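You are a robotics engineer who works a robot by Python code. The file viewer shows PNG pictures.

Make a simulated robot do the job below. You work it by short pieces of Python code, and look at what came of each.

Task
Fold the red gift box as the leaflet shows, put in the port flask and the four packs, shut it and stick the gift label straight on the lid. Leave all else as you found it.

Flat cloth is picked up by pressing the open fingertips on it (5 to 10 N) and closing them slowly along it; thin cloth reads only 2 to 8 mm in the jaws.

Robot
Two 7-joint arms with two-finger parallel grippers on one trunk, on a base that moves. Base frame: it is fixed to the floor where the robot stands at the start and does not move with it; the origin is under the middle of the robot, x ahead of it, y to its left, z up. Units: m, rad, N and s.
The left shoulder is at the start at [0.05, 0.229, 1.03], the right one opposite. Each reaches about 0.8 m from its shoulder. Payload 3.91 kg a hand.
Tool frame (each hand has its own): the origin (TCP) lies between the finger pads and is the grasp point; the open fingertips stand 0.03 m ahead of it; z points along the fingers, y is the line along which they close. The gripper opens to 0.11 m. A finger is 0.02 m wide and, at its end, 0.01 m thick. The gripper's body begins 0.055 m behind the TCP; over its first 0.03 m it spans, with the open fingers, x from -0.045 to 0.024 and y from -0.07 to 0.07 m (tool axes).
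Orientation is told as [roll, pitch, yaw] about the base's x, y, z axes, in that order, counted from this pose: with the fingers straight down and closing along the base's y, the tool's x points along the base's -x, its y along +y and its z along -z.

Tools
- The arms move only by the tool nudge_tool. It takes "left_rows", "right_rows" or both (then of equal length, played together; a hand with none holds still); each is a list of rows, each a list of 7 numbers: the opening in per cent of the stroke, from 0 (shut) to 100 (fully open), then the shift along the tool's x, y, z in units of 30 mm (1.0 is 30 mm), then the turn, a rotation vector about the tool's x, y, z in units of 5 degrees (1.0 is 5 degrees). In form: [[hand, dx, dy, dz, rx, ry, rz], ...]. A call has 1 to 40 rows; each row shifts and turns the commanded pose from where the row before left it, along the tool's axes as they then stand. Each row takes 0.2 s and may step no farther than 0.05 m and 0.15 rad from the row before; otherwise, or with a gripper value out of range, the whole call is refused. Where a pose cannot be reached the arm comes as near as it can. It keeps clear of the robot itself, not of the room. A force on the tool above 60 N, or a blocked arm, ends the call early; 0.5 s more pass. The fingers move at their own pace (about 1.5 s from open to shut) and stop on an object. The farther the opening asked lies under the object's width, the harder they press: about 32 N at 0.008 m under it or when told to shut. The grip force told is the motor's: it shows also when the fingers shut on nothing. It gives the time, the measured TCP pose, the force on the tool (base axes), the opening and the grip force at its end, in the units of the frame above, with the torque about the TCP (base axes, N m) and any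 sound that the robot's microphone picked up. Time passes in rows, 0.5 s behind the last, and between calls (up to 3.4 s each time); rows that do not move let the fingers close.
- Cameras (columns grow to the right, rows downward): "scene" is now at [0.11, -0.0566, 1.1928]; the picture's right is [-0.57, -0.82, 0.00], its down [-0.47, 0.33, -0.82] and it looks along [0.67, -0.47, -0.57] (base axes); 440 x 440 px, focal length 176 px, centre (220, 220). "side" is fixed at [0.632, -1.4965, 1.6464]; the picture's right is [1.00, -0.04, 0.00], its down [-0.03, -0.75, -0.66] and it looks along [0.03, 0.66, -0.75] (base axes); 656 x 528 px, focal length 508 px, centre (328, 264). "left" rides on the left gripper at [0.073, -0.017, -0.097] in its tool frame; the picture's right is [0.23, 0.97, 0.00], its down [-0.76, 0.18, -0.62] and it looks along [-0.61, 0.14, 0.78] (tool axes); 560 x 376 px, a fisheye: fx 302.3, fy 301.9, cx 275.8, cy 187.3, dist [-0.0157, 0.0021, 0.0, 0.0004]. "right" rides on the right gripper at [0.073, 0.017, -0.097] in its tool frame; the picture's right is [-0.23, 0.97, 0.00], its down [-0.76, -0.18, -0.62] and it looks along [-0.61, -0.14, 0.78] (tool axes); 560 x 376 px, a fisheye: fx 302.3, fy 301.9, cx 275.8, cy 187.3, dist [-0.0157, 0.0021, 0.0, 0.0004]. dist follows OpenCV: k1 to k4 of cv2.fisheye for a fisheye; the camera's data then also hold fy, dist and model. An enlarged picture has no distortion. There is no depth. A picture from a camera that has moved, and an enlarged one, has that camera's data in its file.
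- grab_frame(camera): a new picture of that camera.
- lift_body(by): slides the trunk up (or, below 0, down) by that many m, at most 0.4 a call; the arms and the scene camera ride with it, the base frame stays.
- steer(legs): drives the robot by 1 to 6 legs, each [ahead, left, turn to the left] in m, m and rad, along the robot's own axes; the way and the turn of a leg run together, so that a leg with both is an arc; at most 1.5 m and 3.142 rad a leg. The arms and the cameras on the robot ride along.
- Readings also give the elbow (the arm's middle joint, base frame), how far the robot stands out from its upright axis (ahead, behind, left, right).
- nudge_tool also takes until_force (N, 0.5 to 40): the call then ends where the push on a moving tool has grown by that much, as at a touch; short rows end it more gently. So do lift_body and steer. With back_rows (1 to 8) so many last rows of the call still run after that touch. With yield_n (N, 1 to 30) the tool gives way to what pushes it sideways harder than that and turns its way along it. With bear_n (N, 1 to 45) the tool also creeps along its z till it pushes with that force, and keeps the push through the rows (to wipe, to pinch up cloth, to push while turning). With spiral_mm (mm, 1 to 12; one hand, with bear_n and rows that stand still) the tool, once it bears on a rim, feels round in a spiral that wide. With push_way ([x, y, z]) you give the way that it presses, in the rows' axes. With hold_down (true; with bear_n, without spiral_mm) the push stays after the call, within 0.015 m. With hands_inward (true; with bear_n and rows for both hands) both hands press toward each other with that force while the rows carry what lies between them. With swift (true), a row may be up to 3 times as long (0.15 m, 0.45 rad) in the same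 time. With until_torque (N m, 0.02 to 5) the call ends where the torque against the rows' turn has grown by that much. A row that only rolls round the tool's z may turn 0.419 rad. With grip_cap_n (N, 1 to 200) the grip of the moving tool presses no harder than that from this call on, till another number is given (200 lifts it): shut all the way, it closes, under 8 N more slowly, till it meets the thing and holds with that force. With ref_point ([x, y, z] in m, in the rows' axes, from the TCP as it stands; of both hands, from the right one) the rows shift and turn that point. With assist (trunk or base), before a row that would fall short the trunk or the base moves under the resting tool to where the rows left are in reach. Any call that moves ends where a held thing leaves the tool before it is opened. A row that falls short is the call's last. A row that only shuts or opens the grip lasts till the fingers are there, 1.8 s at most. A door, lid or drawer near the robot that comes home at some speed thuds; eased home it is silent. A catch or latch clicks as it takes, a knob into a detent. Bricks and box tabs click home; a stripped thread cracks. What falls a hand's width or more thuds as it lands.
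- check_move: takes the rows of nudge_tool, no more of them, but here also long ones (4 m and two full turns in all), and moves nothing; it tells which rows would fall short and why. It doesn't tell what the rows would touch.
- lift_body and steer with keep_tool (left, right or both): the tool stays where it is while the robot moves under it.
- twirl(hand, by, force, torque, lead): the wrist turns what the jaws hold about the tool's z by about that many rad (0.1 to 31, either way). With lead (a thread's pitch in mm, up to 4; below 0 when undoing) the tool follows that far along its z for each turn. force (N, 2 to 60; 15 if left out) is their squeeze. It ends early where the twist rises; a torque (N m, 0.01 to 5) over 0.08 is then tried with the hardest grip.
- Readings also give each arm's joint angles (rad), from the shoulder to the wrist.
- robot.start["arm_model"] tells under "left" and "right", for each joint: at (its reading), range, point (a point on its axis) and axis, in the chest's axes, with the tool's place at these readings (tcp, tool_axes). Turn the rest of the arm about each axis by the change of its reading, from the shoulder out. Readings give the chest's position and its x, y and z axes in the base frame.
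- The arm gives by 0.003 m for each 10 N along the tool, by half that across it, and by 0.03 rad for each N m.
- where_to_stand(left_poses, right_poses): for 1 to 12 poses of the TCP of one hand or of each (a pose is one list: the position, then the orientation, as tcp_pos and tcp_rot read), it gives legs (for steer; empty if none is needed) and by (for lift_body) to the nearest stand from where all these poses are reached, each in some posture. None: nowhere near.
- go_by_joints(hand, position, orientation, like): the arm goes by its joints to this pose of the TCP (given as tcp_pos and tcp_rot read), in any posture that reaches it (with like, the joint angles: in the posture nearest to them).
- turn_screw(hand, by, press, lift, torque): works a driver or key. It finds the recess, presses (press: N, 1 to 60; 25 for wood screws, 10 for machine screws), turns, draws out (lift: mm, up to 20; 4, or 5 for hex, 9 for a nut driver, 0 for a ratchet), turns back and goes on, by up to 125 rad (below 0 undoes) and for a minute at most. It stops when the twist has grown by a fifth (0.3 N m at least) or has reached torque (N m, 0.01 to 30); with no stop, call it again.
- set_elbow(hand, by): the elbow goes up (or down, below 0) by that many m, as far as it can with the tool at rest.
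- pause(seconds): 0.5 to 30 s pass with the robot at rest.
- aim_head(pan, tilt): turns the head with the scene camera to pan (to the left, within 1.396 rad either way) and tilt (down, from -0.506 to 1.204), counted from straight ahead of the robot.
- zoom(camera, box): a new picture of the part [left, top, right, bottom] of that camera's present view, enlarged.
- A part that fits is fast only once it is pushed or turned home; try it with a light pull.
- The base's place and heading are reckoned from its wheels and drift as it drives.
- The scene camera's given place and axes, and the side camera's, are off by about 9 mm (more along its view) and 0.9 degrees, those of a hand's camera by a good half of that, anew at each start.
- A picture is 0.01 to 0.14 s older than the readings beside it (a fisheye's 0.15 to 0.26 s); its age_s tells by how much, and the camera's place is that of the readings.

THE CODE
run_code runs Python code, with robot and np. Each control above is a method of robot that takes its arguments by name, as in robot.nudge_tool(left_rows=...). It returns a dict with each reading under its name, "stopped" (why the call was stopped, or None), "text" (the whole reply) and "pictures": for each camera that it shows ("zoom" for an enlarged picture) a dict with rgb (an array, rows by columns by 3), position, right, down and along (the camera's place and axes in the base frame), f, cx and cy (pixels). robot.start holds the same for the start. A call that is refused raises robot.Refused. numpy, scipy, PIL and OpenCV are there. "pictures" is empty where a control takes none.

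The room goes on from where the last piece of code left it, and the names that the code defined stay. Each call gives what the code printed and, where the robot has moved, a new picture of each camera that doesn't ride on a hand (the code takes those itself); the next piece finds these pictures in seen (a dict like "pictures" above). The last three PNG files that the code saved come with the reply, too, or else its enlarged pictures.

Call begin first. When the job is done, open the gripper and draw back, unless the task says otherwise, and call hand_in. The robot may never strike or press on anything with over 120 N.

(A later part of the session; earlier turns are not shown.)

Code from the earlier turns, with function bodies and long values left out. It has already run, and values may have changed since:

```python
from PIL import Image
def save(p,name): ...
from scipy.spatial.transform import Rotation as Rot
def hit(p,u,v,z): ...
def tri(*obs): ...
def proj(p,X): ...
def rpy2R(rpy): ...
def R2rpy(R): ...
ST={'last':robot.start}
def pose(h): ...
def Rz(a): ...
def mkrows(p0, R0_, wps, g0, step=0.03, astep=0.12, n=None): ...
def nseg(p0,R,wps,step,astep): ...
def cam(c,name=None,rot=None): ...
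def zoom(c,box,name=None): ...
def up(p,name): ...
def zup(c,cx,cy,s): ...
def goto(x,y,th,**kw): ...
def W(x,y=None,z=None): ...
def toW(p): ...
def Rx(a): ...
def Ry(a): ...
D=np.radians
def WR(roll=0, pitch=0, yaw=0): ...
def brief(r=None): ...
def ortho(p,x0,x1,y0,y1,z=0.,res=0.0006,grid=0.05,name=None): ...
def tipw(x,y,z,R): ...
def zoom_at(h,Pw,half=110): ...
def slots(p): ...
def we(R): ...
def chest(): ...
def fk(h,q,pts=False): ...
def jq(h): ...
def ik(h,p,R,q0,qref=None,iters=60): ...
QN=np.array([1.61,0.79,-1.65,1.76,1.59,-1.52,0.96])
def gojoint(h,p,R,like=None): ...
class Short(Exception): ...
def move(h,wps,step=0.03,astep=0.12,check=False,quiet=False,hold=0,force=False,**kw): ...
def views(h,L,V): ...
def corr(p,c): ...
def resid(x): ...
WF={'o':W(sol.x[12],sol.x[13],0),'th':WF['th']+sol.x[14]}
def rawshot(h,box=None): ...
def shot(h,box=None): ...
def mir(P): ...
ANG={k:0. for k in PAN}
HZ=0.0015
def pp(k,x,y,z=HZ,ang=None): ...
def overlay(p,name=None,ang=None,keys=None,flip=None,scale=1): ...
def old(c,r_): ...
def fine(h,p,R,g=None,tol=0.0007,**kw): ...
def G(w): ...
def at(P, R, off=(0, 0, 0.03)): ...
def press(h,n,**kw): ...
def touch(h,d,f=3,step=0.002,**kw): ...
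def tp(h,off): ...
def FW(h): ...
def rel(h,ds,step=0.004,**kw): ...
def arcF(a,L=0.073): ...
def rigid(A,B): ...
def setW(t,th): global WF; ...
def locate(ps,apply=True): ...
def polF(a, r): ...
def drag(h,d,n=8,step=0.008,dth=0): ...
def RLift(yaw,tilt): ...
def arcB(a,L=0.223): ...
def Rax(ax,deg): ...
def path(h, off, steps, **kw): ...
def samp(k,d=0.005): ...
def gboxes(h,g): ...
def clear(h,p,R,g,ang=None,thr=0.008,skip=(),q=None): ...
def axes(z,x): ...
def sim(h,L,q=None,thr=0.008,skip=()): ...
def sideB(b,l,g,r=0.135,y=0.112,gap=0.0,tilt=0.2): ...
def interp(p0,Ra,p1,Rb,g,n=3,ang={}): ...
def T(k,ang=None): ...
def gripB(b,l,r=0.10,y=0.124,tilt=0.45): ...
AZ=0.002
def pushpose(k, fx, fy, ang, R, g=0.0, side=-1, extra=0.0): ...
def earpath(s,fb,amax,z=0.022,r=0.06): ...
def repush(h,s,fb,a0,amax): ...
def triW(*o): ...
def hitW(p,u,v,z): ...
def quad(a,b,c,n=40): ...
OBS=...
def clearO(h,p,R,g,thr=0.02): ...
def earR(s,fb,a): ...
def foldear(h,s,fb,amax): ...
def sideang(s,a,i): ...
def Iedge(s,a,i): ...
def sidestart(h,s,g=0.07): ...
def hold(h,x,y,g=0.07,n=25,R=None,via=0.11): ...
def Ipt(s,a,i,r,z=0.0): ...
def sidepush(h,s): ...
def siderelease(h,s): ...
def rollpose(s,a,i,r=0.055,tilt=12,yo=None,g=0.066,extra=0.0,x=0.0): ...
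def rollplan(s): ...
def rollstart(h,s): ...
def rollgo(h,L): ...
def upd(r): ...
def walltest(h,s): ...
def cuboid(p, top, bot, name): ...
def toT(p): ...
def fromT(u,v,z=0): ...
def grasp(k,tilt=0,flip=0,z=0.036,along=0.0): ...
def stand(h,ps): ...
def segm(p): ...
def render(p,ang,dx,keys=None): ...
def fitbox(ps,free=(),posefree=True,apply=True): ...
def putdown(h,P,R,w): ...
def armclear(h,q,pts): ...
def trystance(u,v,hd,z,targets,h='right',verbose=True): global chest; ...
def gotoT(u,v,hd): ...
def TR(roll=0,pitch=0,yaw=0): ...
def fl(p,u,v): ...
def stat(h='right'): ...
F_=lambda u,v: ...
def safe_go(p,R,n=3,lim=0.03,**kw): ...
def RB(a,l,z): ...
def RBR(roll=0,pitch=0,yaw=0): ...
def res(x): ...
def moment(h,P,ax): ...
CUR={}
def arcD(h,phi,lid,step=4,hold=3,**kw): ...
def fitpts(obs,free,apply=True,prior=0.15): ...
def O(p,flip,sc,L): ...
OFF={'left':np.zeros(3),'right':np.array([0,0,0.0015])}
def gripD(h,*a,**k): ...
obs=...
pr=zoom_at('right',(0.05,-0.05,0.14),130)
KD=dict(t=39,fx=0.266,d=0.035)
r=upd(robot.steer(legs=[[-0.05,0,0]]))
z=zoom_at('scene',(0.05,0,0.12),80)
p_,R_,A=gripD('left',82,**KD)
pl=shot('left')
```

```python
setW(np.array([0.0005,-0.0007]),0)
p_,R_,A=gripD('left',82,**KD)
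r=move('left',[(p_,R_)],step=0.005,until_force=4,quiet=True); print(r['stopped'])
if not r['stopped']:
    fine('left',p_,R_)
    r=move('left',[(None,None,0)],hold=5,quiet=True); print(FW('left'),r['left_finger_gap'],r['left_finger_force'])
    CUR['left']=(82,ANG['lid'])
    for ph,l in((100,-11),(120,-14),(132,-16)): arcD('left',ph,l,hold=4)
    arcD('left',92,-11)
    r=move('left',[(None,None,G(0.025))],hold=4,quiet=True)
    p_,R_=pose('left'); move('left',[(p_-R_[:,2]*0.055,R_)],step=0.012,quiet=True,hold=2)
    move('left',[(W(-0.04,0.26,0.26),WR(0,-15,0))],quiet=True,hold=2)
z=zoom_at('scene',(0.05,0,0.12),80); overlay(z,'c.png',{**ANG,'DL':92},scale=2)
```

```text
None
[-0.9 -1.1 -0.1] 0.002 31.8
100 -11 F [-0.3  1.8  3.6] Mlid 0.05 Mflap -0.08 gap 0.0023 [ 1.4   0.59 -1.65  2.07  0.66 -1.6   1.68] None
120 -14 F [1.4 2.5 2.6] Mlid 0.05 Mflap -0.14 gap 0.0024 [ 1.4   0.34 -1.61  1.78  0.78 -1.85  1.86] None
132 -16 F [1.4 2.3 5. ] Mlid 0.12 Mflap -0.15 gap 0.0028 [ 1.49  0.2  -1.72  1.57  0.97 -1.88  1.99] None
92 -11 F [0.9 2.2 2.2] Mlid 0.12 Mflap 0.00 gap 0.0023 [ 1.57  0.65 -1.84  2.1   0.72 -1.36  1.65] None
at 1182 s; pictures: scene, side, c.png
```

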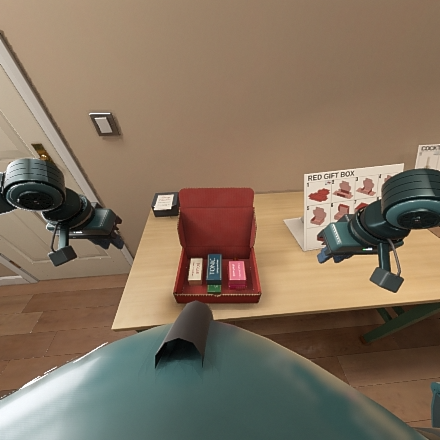

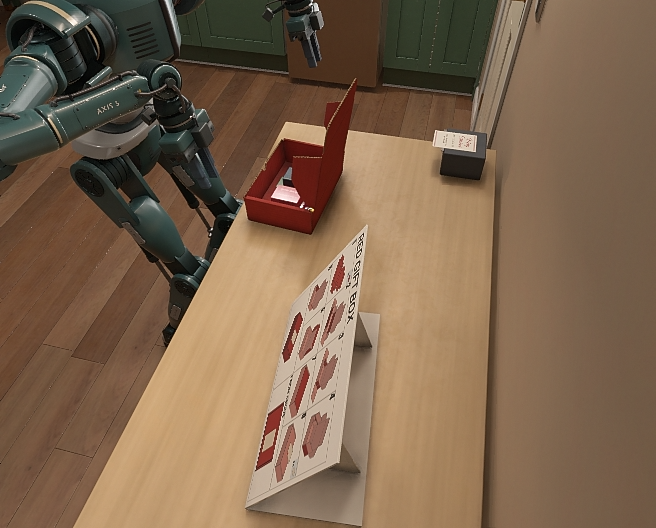

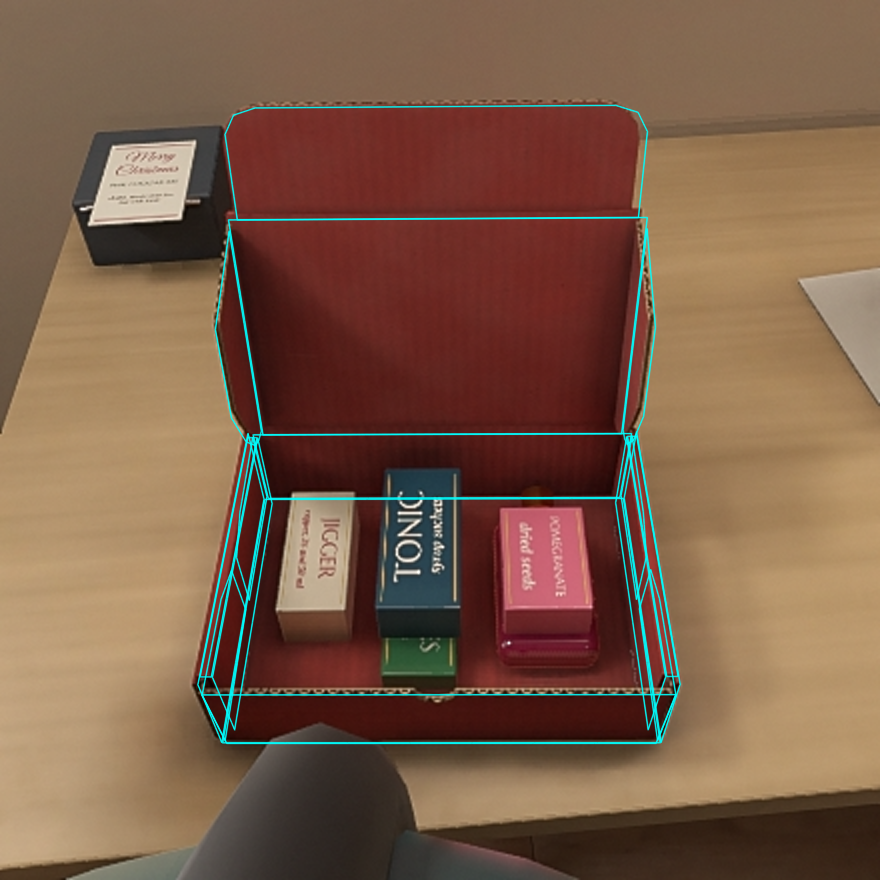

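```python
ANG.update(DL=91,DR=93,lid=-10.3,tuck=-1); setW(np.array([0.001,0.001]),0)
KT=dict(t=22,d=0.040,y=0.088,flip=1)
def gripT(h,be,lid,t=22,d=0.04,y=0.088,flip=1):
    s=1 if h=='left' else -1
    A={**ANG,'tuck':be,'lid':lid}; Rk,tk=T('tuck',A); ed=Rk[:,0]; ey=np.array([0,s,0.])
    z=-np.cos(D(t))*ey-np.sin(D(t))*ed
    R=axes(z,-flip*ed)
    return at(pp('tuck',0.32+d,s*y,HZ,A)+OFF[h],R),R,A
OFF['right']=np.zeros(3); OFF['left']=np.zeros(3)
for h in('right','left'):
  for flip in(1,-1):
    print(h,flip); q=QN
    for be,lid in((0,-10),(30,-10),(60,-10),(90,-10),(60,10),(55,35),(55,58)):
        p_,R_,A=gripT(h,be,lid,flip=flip); q,e,a=ik(h,p_,R_,q,iters=80)
        print(be,lid,q.round(2),round(e,3),round(a,2),clear(h,p_,R_,0.003,A,0.012,skip=[('tip','tuck'),('fin','tuck')],q=q), round(armclear(h,q,OBS['leaflet']),3))
```

```text
right 1
0 -10 [ 0.93  0.5  -0.59  1.23  1.93 -1.46 -1.01] 0.0 0.0 [] 0.123
30 -10 [ 0.71  0.56 -0.45  1.57  1.78 -1.26 -1.34] 0.0 0.0 [] 0.175
60 -10 [ 0.45  0.52 -0.28  1.76  1.66 -1.12 -1.81] 0.0 0.0 [] 0.204
90 -10 [ 0.25  0.33 -0.09  1.78  1.65 -1.11 -2.48] 0.0 0.0 [('tip+', 'DR', 8), ('fin+', 'DR', 3)] 0.201
60 10 [ 0.12  0.46 -0.11  2.01  1.63 -1.05 -2.19] 0.0 0.0 [] 0.256
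55 35 [-0.22  0.22  0.07  2.1   1.68 -1.16 -2.8 ] 0.0 0.0 [] 0.288
55 58 [-0.29 -0.19  0.34  1.9   1.65 -1.6  -2.98] 0.0 0.54 [] 0.277
right -1
0 -10 [ 0.96  0.53 -0.68  1.23  2.   -1.41  2.11] 0.0 0.0 [] 0.123
30 -10 [ 0.72  0.59 -0.49  1.57  1.82 -1.23  1.8 ] 0.0 0.0 [] 0.175
60 -10 [ 0.46  0.54 -0.3   1.76  1.68 -1.09  1.33] 0.0 0.0 [] 0.204
90 -10 [ 0.25  0.39 -0.14  1.78  1.69 -1.05  0.65] 0.0 0.0 [('tip-', 'DR', 8), ('fin-', 'DR', 3)] 0.201
60 10 [ 0.12  0.5  -0.14  2.01  1.66 -1.01  0.95] 0.0 0.0 [] 0.256
55 35 [-0.22  0.36 -0.01  2.1   1.77 -1.01  0.31] 0.0 0.0 [] 0.288
55 58 [-0.36  0.22  0.03  1.89  1.96 -1.18 -0.48] 0.0 0.0 [] 0.277
left 1
0 -10 [ 0.92  0.51 -0.59  1.23  1.94 -1.47 -1.02] 0.0 0.0 [] 0.577
30 -10 [ 0.7   0.58 -0.44  1.57  1.79 -1.27 -1.35] 0.0 0.0 [] 0.594
60 -10 [ 0.44  0.52 -0.25  1.76  1.67 -1.13 -1.82] 0.0 0.0 [] 0.609
90 -10 [ 0.24  0.33 -0.07  1.78  1.65 -1.12 -2.49] 0.0 0.0 [('tip-', 'DL', 8), ('fin-', 'DL', 3)] 0.613
60 10 [ 0.11  0.46 -0.08  2.01  1.64 -1.07 -2.2 ] 0.0 0.0 [] 0.636
55 35 [-0.22  0.22  0.1   2.09  1.69 -1.18 -2.81] 0.0 0.0 [] 0.659
55 58 [-0.28 -0.19  0.37  1.89  1.65 -1.62 -2.98] 0.0 0.54 [] 0.661
left -1
0 -10 [ 0.95  0.55 -0.67  1.23  2.01 -1.42  2.11] 0.0 0.0 [] 0.577
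30 -10 [ 0.71  0.6  -0.48  1.57  1.83 -1.24  1.79] 0.0 0.0 [] 0.594
60 -10 [ 0.45  0.55 -0.28  1.76  1.69 -1.11  1.32] 0.0 0.0 [] 0.609
90 -10 [ 0.25  0.39 -0.12  1.78  1.7  -1.06  0.65] 0.0 0.0 [('tip+', 'DL', 8), ('fin+', 'DL', 3)] 0.613
60 10 [ 0.11  0.5  -0.11  2.01  1.67 -1.02  0.94] 0.0 0.0 [] 0.636
55 35 [-0.23  0.36  0.01  2.09  1.78 -1.03  0.31] 0.0 0.0 [] 0.659
55 58 [-0.36  0.22  0.05  1.89  1.97 -1.2  -0.48] 0.0 0.0 [] 0.661
at 1182 s; pictures: none, as the robot has not moved
```

```python
KT=dict(t=22,d=0.042,y=0.088,flip=-1)
p_,R_,A=gripT('right',ANG['tuck'],ANG['lid'],**KT)
move('right',[(W(0.0,-0.24,0.30),R_,G(0.035)),(p_-R_[:,2]*0.06,R_)],quiet=True); fine('right',p_-R_[:,2]*0.045,R_); stat()
pr=shot('right'); overlay(pr,'a.png',scale=1.5)
```

```text
T [ 0.2344 -0.4854  0.3043] q [ 1.31  0.74 -1.28  1.16  2.52 -1.29  1.92] elbow [-0.058 -0.734  0.372] arm clear 0.127 [] F [-0.5  0.2  0.5]
at 1189 s; pictures: scene, side, a.png
```

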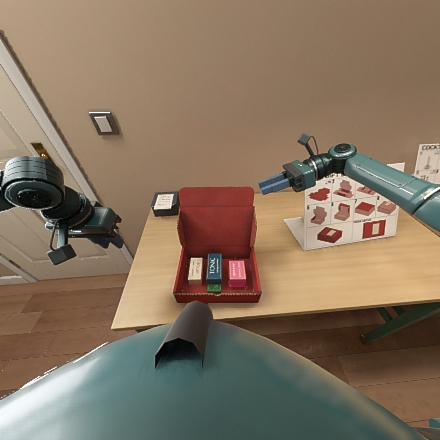

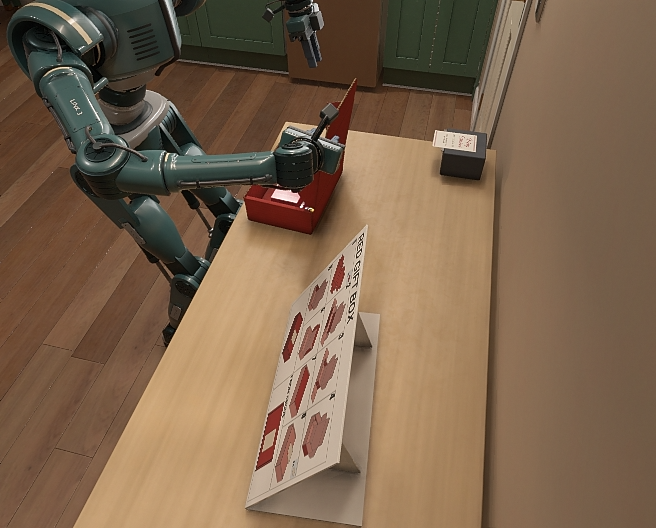

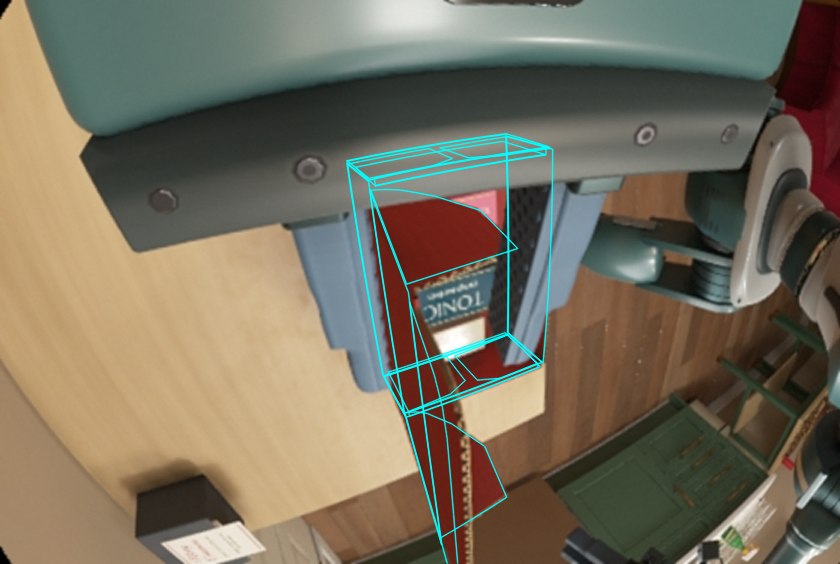

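```python
ANG.update(tuck=2.5,lid=-10.1)
p_,R_,A=gripT('right',ANG['tuck'],ANG['lid'],**KT)
fine('right',p_-R_[:,2]*0.04,R_)
r=move('right',[(p_,R_)],step=0.005,until_force=4,quiet=True); print(r['stopped'])
def arcT(h,be,lid,step=4,hold=3,**kw):
    p0,l0=CUR[h]; n=max(1,int(np.ceil(max(abs(be-p0),abs(lid-l0))/step)))
    wps=[gripT(h,p0+(be-p0)*s_,l0+(lid-l0)*s_,**KT)[:2] for s_ in np.linspace(0,1,n+1)[1:]]
    r=move(h,wps,hold=hold,quiet=True,**kw); CUR[h]=(be,lid)
    A={**ANG,'tuck':be,'lid':lid}; ax=np.array([0,-1.,0])
    print(be,lid,'F',FW(h),'Mlid %.2f'%moment(h,pp('lid',0.156,0,AZ,A),ax),'Mtuck %.2f'%moment(h,pp('lid',0.32,0,AZ,A),ax),'gap',r[h+'_finger_gap'],jq(h).round(2),r['stopped'])
    return r
if not r['stopped']:
    fine('right',p_,R_)
    r=move('right',[(None,None,0)],hold=5,quiet=True); print(FW('right'),r['right_finger_gap'],r['right_finger_force'])
    CUR['right']=(ANG['tuck'],ANG['lid'])
    for be in(25,50,72): arcT('right',be,-8,hold=4)
z=zoom_at('scene',(0.05,0,0.12),80); overlay(z,'c.png',{**ANG,'tuck':72,'lid':-8},scale=1.5)
```

```text
None
[-0.7 -0.8  0. ] 0.0017 31.7
25 -8 F [-2.4 -1.   2.3] Mlid 0.22 Mtuck -0.23 gap 0.0017 [ 1.15  0.87 -1.21  1.56  2.37 -0.89  1.61] None
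50 -8 F [-0.9 -0.2  1.3] Mlid -0.09 Mtuck -0.26 gap 0.0017 [ 0.96  0.95 -1.09  1.76  2.29 -0.66  1.23] None
72 -8 F [-0.6  2.8  2.8] Mlid -0.10 Mtuck -0.26 gap 0.0017 [ 0.72  0.95 -0.93  1.83  2.32 -0.53  0.74] None
at 1203 s; pictures: scene, side, c.png
```

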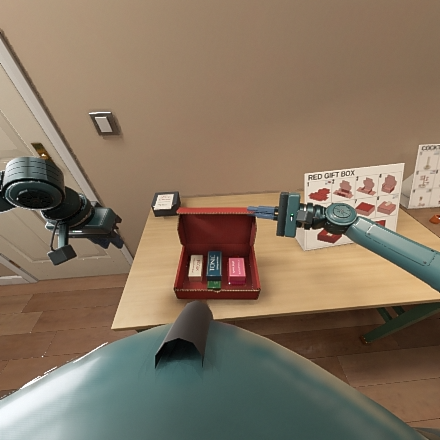

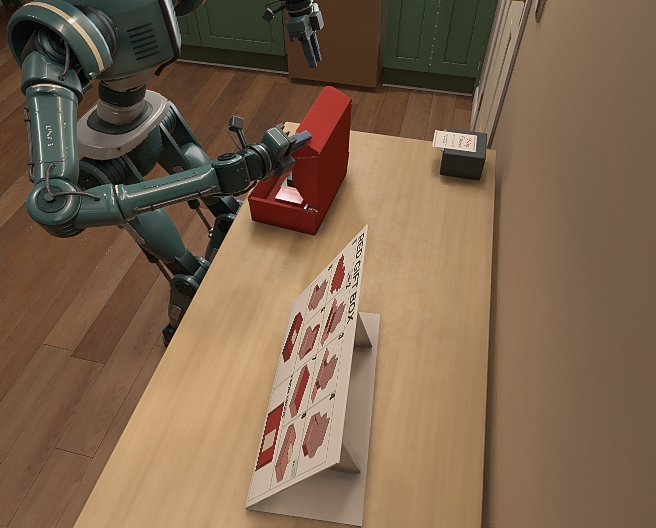

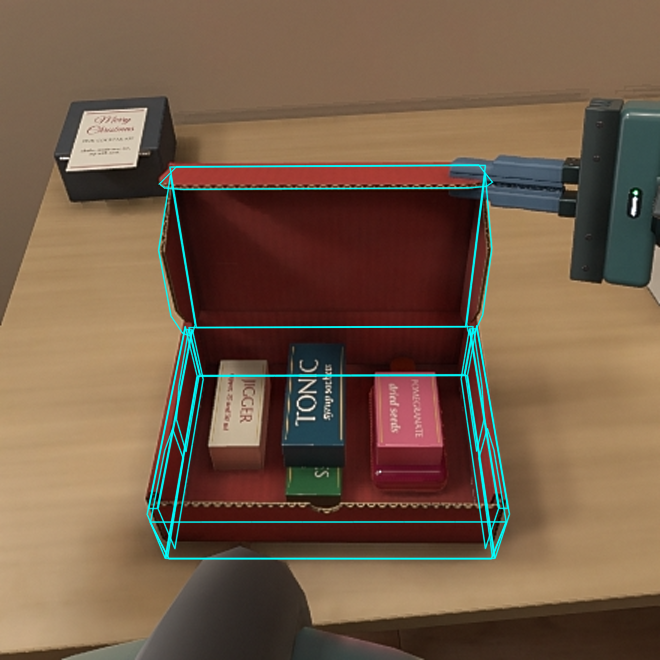

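```python
obs=O(z,0,1.5,[('F',-.157,-.1245,504,506),('F',-.157,.1245,149,505),('base',-.084,-.127,493,541),('base',-.084,.127,166,541),('lid',.156,-.118,467,314),('lid',.32,.118,171,164),('tuck',.387,.095,185,186),('DL',.291,.182,160,250)])
crease_old=W(pp('lid',0.32,0,AZ,{**ANG,'lid':-8}))
ANG.update(lid=-2,tuck=66)
fitpts(obs,('lid','tuck'))
print(toW(crease_old),pp('lid',0.32,0,AZ))
overlay(z,'c.png',scale=1.5)
def blk(y=0.07,zt=0.035,tilt=45,flip=1,gap=0.0):
    R=axes([0,-np.cos(D(tilt)),-np.sin(D(tilt))],[flip,0,0])
    return at((0.0855+0.012+gap,y,zt),R),R
for flip in(1,-1):
  for tilt in(35,50,65):
    p_,R_=blk(tilt=tilt,flip=flip); q,e,a=ik('left',p_,R_,jq('left'),iters=100)
    print(flip,tilt,q.round(2),round(e,3),round(a,2),clear('left',p_,R_,0,thr=0.012,q=q))
```

```text
shift mm [12.6 -0.1] deg -0.33 {'lid': -4.2, 'tuck': 68.4}
res mm [[-1.0, -0.5], [3.5, -1.0], [-1.3, 1.7], [2.2, 0.1], [-2.2, 1.9], [0.1, -0.1], [-2.1, 0.1], [0.6, -0.3]]
[0.0935 0.0006 0.2365] [0.0953 0.     0.2376]
1 35 [ 0.95  0.5  -1.31  0.96 -0.93  1.01 -0.05] 0.0 0.0 [('tip+', 'B', 2), ('fin+', 'B', 0), ('blk+', 'B', 3), ('tip-', 'B', 2), ('fin-', 'B', 0), ('blk-', 'B', 4), ('fin+', 'lid', -1), ('blk+', 'lid', 0), ('fin-', 'lid', 3), ('blk-', 'lid', 10), ('palm', 'lid', -14), ('body', 'lid', 7), ('fin+', 'eBL', 1), ('blk+', 'eBL', 4), ('fin-', 'eBL', 0), ('blk-', 'eBL', 4), ('fin+', 'SL', 0), ('blk+', 'SL', 0), ('fin-', 'SL', 0), ('blk-', 'SL', 0), ('fin+', 'PL', 4), ('blk+', 'PL', 3), ('fin-', 'PL', 4), ('blk-', 'PL', 3), ('fin+', 'IL', 4), ('blk+', 'IL', 7), ('fin-', 'IL', 4), ('blk-', 'IL', 8), ('fin+', 'DL', -1), ('blk+', 'DL', 0), ('fin-', 'DL', 6), ('blk-', 'DL', 9), ('palm', 'DL', -14), ('body', 'DL', 6), ('pod', 'DL', 11)]
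1 50 [ 0.84  0.44 -0.98  1.11  1.56 -1.17 -2.82] 0.0 0.0 [('tip+', 'B', 2), ('fin+', 'B', 0), ('tip-', 'B', 2), ('fin-', 'B', 0), ('blk-', 'B', 6), ('tip+', 'lid', 12), ('fin+', 'lid', -2), ('blk+', 'lid', -3), ('fin-', 'lid', -1), ('blk-', 'lid', -2), ('palm', 'lid', -16), ('body', 'lid', -18), ('pod', 'lid', 8), ('fin-', 'eBL', 3), ('blk-', 'eBL', 7), ('fin-', 'SL', 2), ('blk-', 'SL', 3), ('fin-', 'PL', 4), ('blk-', 'PL', 4), ('fin-', 'IL', 4), ('blk-', 'IL', 8), ('fin+', 'DL', 1), ('blk+', 'DL', -3), ('fin-', 'DL', -1), ('blk-', 'DL', -2), ('palm', 'DL', -15), ('body', 'DL', -18), ('pod', 'DL', -8)]
1 65 [ 1.04  0.44 -1.29  1.17  1.48 -1.16 -2.56] 0.0 0.0 [('tip+', 'B', 2), ('fin+', 'B', 0), ('tip-', 'B', 2), ('fin-', 'B', 0), ('tip+', 'lid', 10), ('fin+', 'lid', -2), ('blk+', 'lid', -4), ('fin-', 'lid', -2), ('blk-', 'lid', -4), ('palm', 'lid', -16), ('body', 'lid', -21), ('pod', 'lid', 8), ('wrist', 'lid', -17), ('arm', 'lid', -7), ('wrist', 'tuck', 2), ('arm', 'tuck', -2), ('blk+', 'DL', 11), ('fin-', 'DL', 4), ('blk-', 'DL', -2), ('palm', 'DL', -15), ('body', 'DL', -21), ('pod', 'DL', -15), ('wrist', 'DL', -17), ('arm', 'DL', -7)]
-1 35 [ 0.71  0.37 -0.69  0.96  1.66 -1.26  0.05] 0.0 0.0 [('tip+', 'B', 2), ('fin+', 'B', 0), ('blk+', 'B', 4), ('tip-', 'B', 2), ('fin-', 'B', 0), ('blk-', 'B', 3), ('fin+', 'lid', 3), ('blk+', 'lid', 10), ('fin-', 'lid', -1), ('blk-', 'lid', 0), ('palm', 'lid', -14), ('body', 'lid', 7), ('fin+', 'eBL', 0), ('blk+', 'eBL', 4), ('fin-', 'eBL', 1), ('blk-', 'eBL', 4), ('fin+', 'SL', 0), ('blk+', 'SL', 0), ('fin-', 'SL', 0), ('blk-', 'SL', 0), ('fin+', 'PL', 4), ('blk+', 'PL', 3), ('fin-', 'PL', 4), ('blk-', 'PL', 3), ('fin+', 'IL', 4), ('blk+', 'IL', 8), ('fin-', 'IL', 4), ('blk-', 'IL', 7), ('fin+', 'DL', 6), ('blk+', 'DL', 9), ('fin-',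 'DL', -1), ('blk-', 'DL', 0), ('palm', 'DL', -14), ('body', 'DL', 6)]
-1 50 [ 0.84  0.44 -0.97  1.11  1.55 -1.18  0.33] 0.0 0.0 [('tip+', 'B', 2), ('fin+', 'B', 0), ('blk+', 'B', 6), ('tip-', 'B', 2), ('fin-', 'B', 0), ('fin+', 'lid', -1), ('blk+', 'lid', -2), ('tip-', 'lid', 12), ('fin-', 'lid', -2), ('blk-', 'lid', -3), ('palm', 'lid', -16), ('body', 'lid', -18), ('fin+', 'eBL', 3), ('blk+', 'eBL', 7), ('fin+', 'SL', 2), ('blk+', 'SL', 3), ('fin+', 'PL', 4), ('blk+', 'PL', 4), ('fin+', 'IL', 4), ('blk+', 'IL', 8), ('fin+', 'DL', -1), ('blk+', 'DL', -2), ('fin-', 'DL', 1), ('blk-', 'DL', -3), ('palm', 'DL', -15), ('body', 'DL', -18), ('cam', 'DL', -4)]
-1 65 [ 1.    0.43 -1.21  1.17  1.42 -1.2   0.58] 0.0 0.0 [('tip+', 'B', 2), ('fin+', 'B', 0), ('tip-', 'B', 2), ('fin-', 'B', 0), ('fin+', 'lid', -2), ('blk+', 'lid', -4), ('tip-', 'lid', 10), ('fin-', 'lid', -2), ('blk-', 'lid', -4), ('palm', 'lid', -16), ('body', 'lid', -21), ('wrist', 'lid', -17), ('arm', 'lid', -7), ('wrist', 'tuck', 2), ('arm', 'tuck', -2), ('fin+', 'DL', 4), ('blk+', 'DL', -2), ('blk-', 'DL', 11), ('palm', 'DL', -15), ('body', 'DL', -21), ('wrist', 'DL', -17), ('cam', 'DL', -15), ('stalk', 'DL', -13), ('arm', 'DL', -7)]
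at 1203 s; pictures: c.png
```

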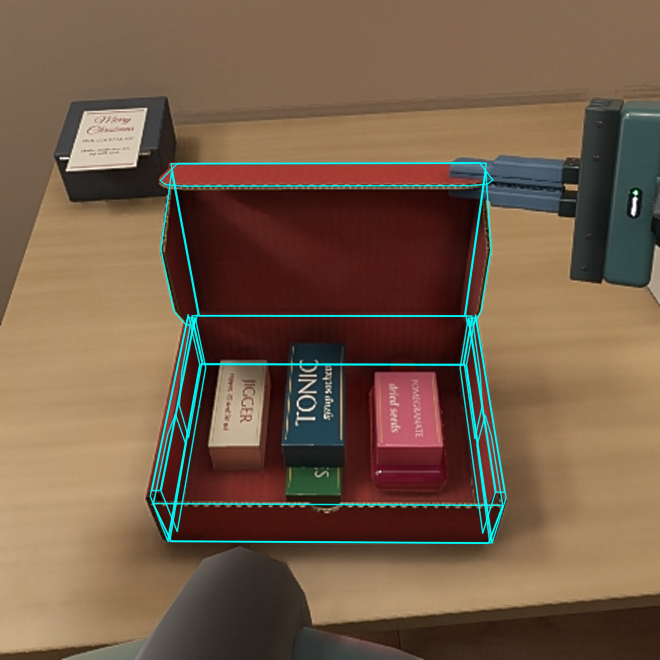

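```python
A=dict(ANG); p_,R_=pose('right')
# the hand's pose in the tuck's frame, as it really is
Rk,tk=T('tuck',ANG); Rw=Rz(WF['th'])
REL=dict(p=Rk.T@(toW(p_)-tk),R=Rk.T@Rw.T@R_)
print(toW(gripT('right',ANG['tuck'],ANG['lid'],**KT)[0])-toW(p_), Rot.from_matrix(gripT('right',ANG['tuck'],ANG['lid'],**KT)[1].T@R_).as_rotvec())
def gripT(h,be,lid,**k):
    A={**ANG,'tuck':be,'lid':lid}; Rk,tk=T('tuck',A)
    return W(Rk@REL['p']+tk),Rz(WF['th'])@Rk@REL['R'],A
q=jq('right')
for be,lid in((80,6),(90,15),(75,35),(60,55),(56,36)):
    p1,R1,A=gripT('right',be,lid); q,e,a=ik('right',p1,R1,q,qref=q,iters=80)
    print(be,lid,q.round(2),round(e,3),round(a,2),clear('right',p1,R1,0.003,A,0.04,skip=[('tip','*'),('fin','*'),('blk','*')],q=q),toW(fk('right',q,True)[2][3]).round(2),toW(fk('right',q,True)[2][5]).round(2))
CUR['right']=(ANG['tuck'],ANG['lid'])
for be,l in((80,6),(90,16)): arcT('right',be,l,hold=4)
z=zoom_at('scene',(0.05,0,0.12),80); overlay(z,'c.png',{**ANG,'tuck':90,'lid':16},scale=1.5)
```

```text
[-0.001   0.0001 -0.    ] [-0.0009 -0.0018  0.0005]
80 6 [ 0.36  0.88 -0.65  1.91  2.34 -0.52  0.21] 0.0 0.0 [] [-0.3  -0.47  0.24] [-0.06 -0.29  0.25]
90 15 [ 0.12  0.73 -0.44  1.88  2.36 -0.66 -0.27] 0.0 0.0 [] [-0.34 -0.44  0.2 ] [-0.08 -0.29  0.2 ]
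75 35 [-0.1   0.68 -0.35  1.94  2.37 -0.72 -0.49] 0.0 0.0 [] [-0.4  -0.43  0.19] [-0.13 -0.29  0.17]
60 55 [-0.25  0.6  -0.31  1.88  2.39 -0.84 -0.75] 0.0 0.0 [('palm', 'F', 37), ('palm', 'eFR', 37), ('palm', 'SR', 36), ('palm', 'PR', 38)] [-0.44 -0.41  0.17] [-0.16 -0.29  0.12]
56 36 [-0.02  0.89 -0.49  2.07  2.42 -0.5  -0.15] 0.0 0.0 [] [-0.38 -0.47  0.23] [-0.14 -0.29  0.2 ]
80 6 F [-1.3 -0.2  0.8] Mlid -0.02 Mtuck -0.22 gap 0.0017 [ 0.36  0.89 -0.65  1.9   2.36 -0.52  0.2 ] None
   *** 1206.3 heard: click, click, click, click
90 16 F [-1.8 -2.4 -0.2] Mlid 0.06 Mtuck -0.23 gap 0.0017 [ 0.11  0.73 -0.44  1.87  2.39 -0.67 -0.32] None
at 1206 s; pictures: scene, side, c.png
```

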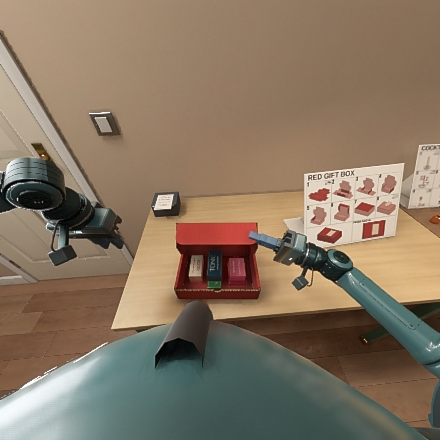

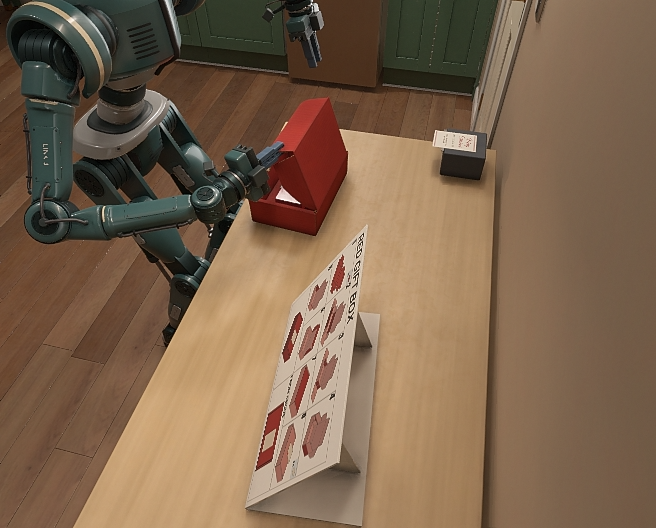

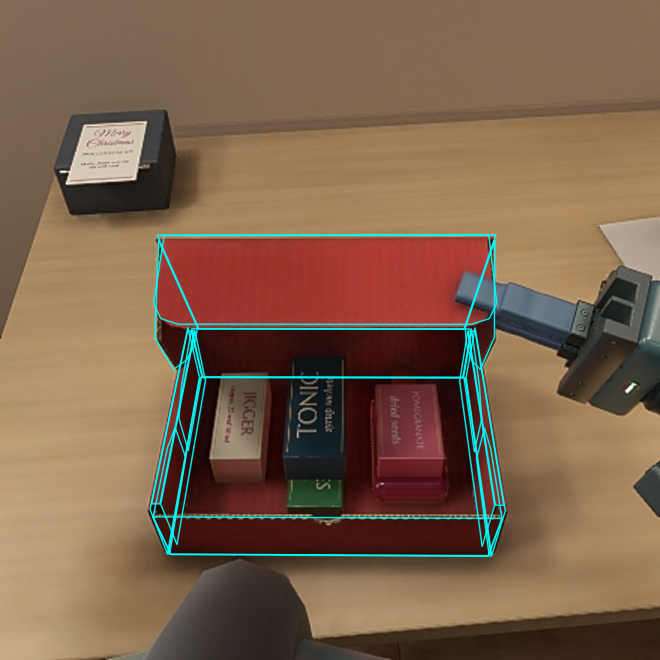

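```python
print(ST['last']['text'])
A={**ANG,'tuck':90,'lid':16}
z1=zoom_at('scene',(0.0,0.11,0.06),32); z2=zoom_at('scene',(0.0,-0.11,0.06),32)
Image.fromarray(np.hstack([z1['rgb'],z2['rgb']])).save('c.png')
pl=zoom_at('left',(0.03,0.0,0.08),110); up(pl,'a.png')
zs=zoom_at('side',(0.03,0,0.1),70); save(zs,'b.png')
```

```text
time_s: 1206.3
left_tcp_pos: [0.6352, -0.2095, 1.0211]
left_tcp_rot: [0.002, -0.264, -0.361]
left_force: [-0.7, 0.5, -0.8]
left_mean force: [-0.17, 0.26, 0.18]
left_torque: [-0.03, 0.01, 0.02]
left_finger_gap: 0.0251
left_finger_force: 0.1
left_joint angles: [1.752, 1.22, -1.724, 2.285, 1.398, -1.417, 1.08]
left_elbow: [0.5227, 0.0996, 1.2108]
right_tcp_pos: [0.542, -0.5748, 0.9768]
right_tcp_rot: [1.678, -0.264, -0.76]
right_force: [-2.5, -1.6, -0.2]
right_mean force: [-1.34, -2.11, 0.04]
right_torque: [0.03, 0.22, 0.03]
right_finger_gap: 0.0017
right_finger_force: 32.2
right_joint angles: [0.112, 0.73, -0.443, 1.873, 2.386, -0.672, -0.325]
right_elbow: [0.1202, -0.7533, 0.958]
right joints allow a turn about the tool's z of: [3.665, -2.967]
trunk travel left (down, up): [-0.412, 0.091]
robot x, y, heading: [0.1783, -0.3193, -0.358]
stands out: [0.452, 0.295, 0.575, 0.504]
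chest position: [0.1805, -0.3181, 1.1923]
chest axes: [[0.9363, -0.3512, 0.0], [0.3512, 0.9363, 0.0003], [-0.0001, -0.0003, 1.0]]
head pan, tilt: [-0.002, 0.749]
heard: click, click, click, click
stops so far: 1
at 1206 s; pictures: c.png, a.png, b.png
```

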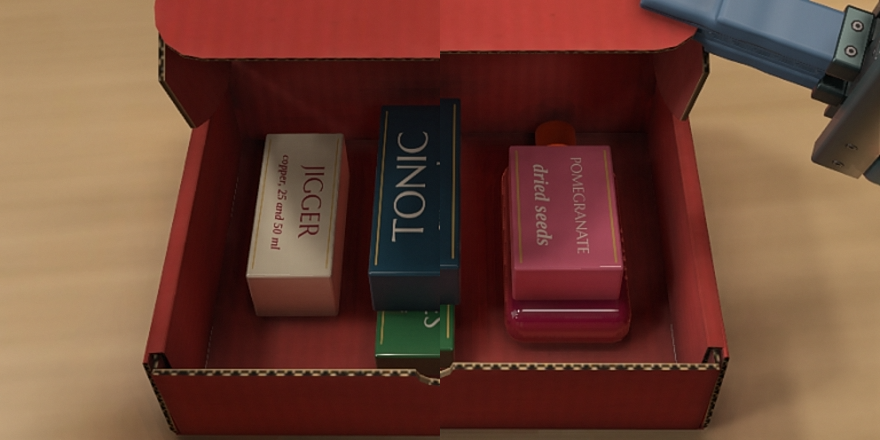

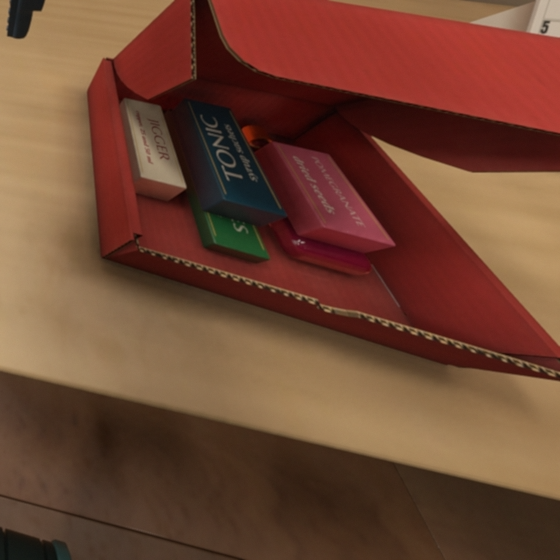

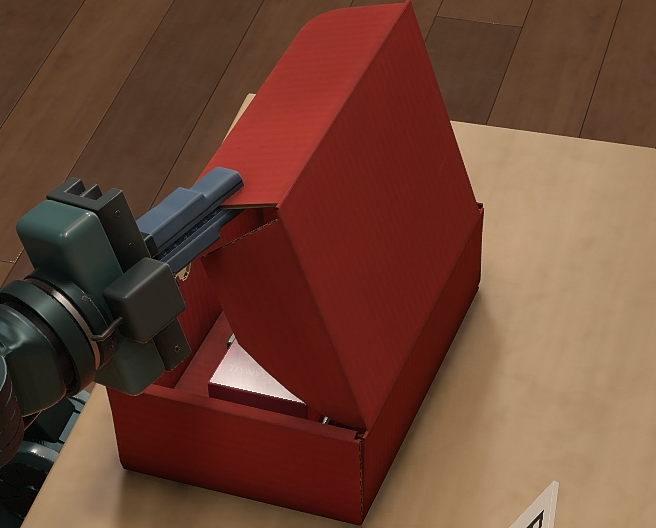

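```python
print([hitW(z1,*uv,0.003) for uv in[(208,363),(237,180)]],[hitW(z2,*uv,0.003) for uv in[(238,360),(210,170)]])
for be,l in((82,26),(74,36)): arcT('right',be,l,hold=4)
z1=zoom_at('scene',(0.03,0.11,0.08),32); z2=zoom_at('scene',(0.03,-0.11,0.08),32)
Image.fromarray(np.hstack([z1['rgb'],z2['rgb']])).save('c.png')
pl=zoom_at('left',(0.03,0.08,0.08),80); up(pl,'a.png')
zs=zoom_at('side',(0.03,0,0.1),70); save(zs,'b.png')
```

```text
[array([-0.049 ,  0.1179,  0.003 ]), array([0.0569, 0.119 , 0.003 ])] [array([-0.0499, -0.1202,  0.003 ]), array([ 0.0596, -0.1189,  0.003 ])]
82 26 F [ 0.5 -1.7  0. ] Mlid -0.20 Mtuck -0.12 gap 0.0016 [ 0.    0.72 -0.4   1.93  2.38 -0.67 -0.4 ] None
74 36 F [-0.3  2.2  0.4] Mlid -0.07 Mtuck -0.08 gap 0.0016 [-0.09  0.7  -0.37  1.94  2.41 -0.71 -0.53] None
at 1209 s; pictures: scene, side, c.png, a.png, b.png
```

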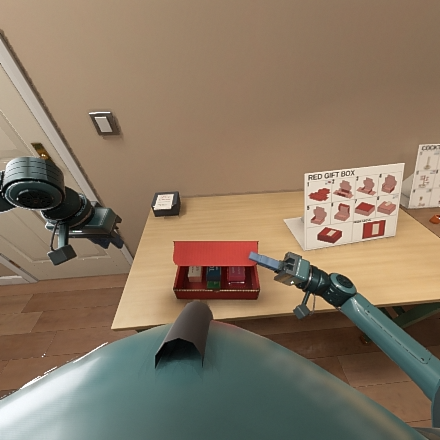

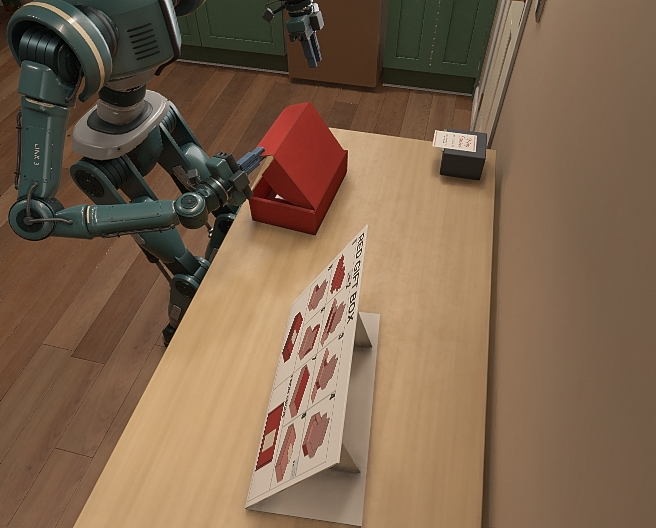

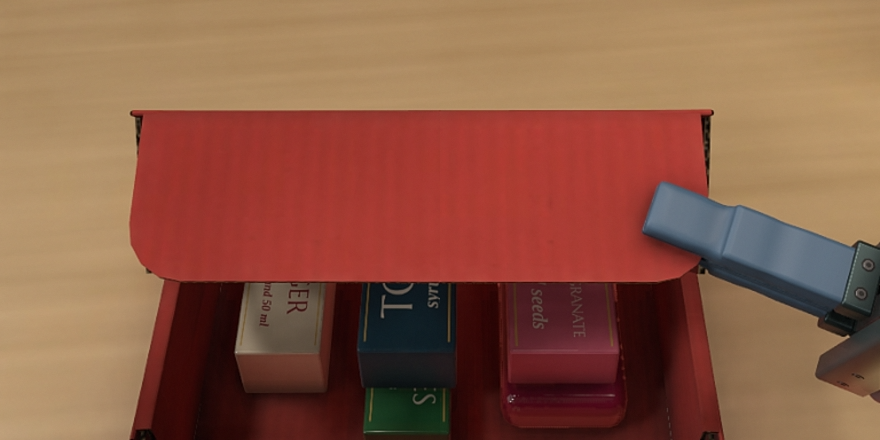

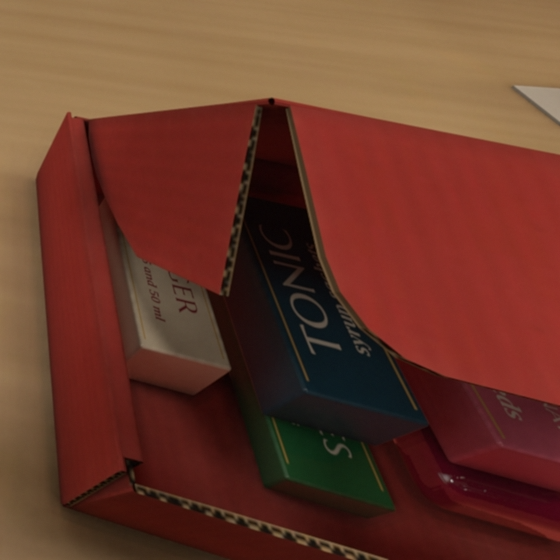

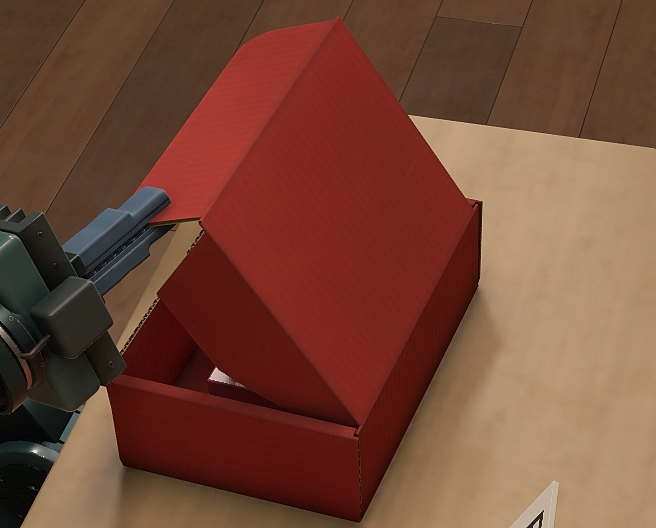

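```python
for be,l in((66,47),(60,57),(59,42)): arcT('right',be,l,hold=4)
r=move('right',[(None,None,G(0.022))],hold=4,quiet=True)
p_,R_=pose('right'); move('right',[(p_-R_[:,2]*0.045,R_)],step=0.012,quiet=True,hold=2)
ANG.update(tuck=59,lid=40)
z=zoom_at('scene',(0.0,0,0.1),65); overlay(z,'c.png',scale=2)
pr=shot('right'); overlay(pr,'b.png',scale=1.5)
pl=zoom_at('left',(0.0,0.06,0.1),110); overlay(pl,'a.png',scale=1.5)
```

```text
66 47 F [0.1 1.5 1.9] Mlid -0.25 Mtuck -0.02 gap 0.0016 [-0.2   0.65 -0.33  1.91  2.41 -0.78 -0.67] None
60 57 F [-2.4  0.2  1.9] Mlid -0.09 Mtuck -0.05 gap 0.0016 [-0.25  0.58 -0.31  1.84  2.4  -0.88 -0.82] None
59 42 F [-3.1  1.7  2.6] Mlid 0.13 Mtuck 0.04 gap 0.0016 [-0.13  0.78 -0.4   2.01  2.41 -0.62 -0.38] None
at 1218 s; pictures: scene, side, c.png, b.png, a.png
```

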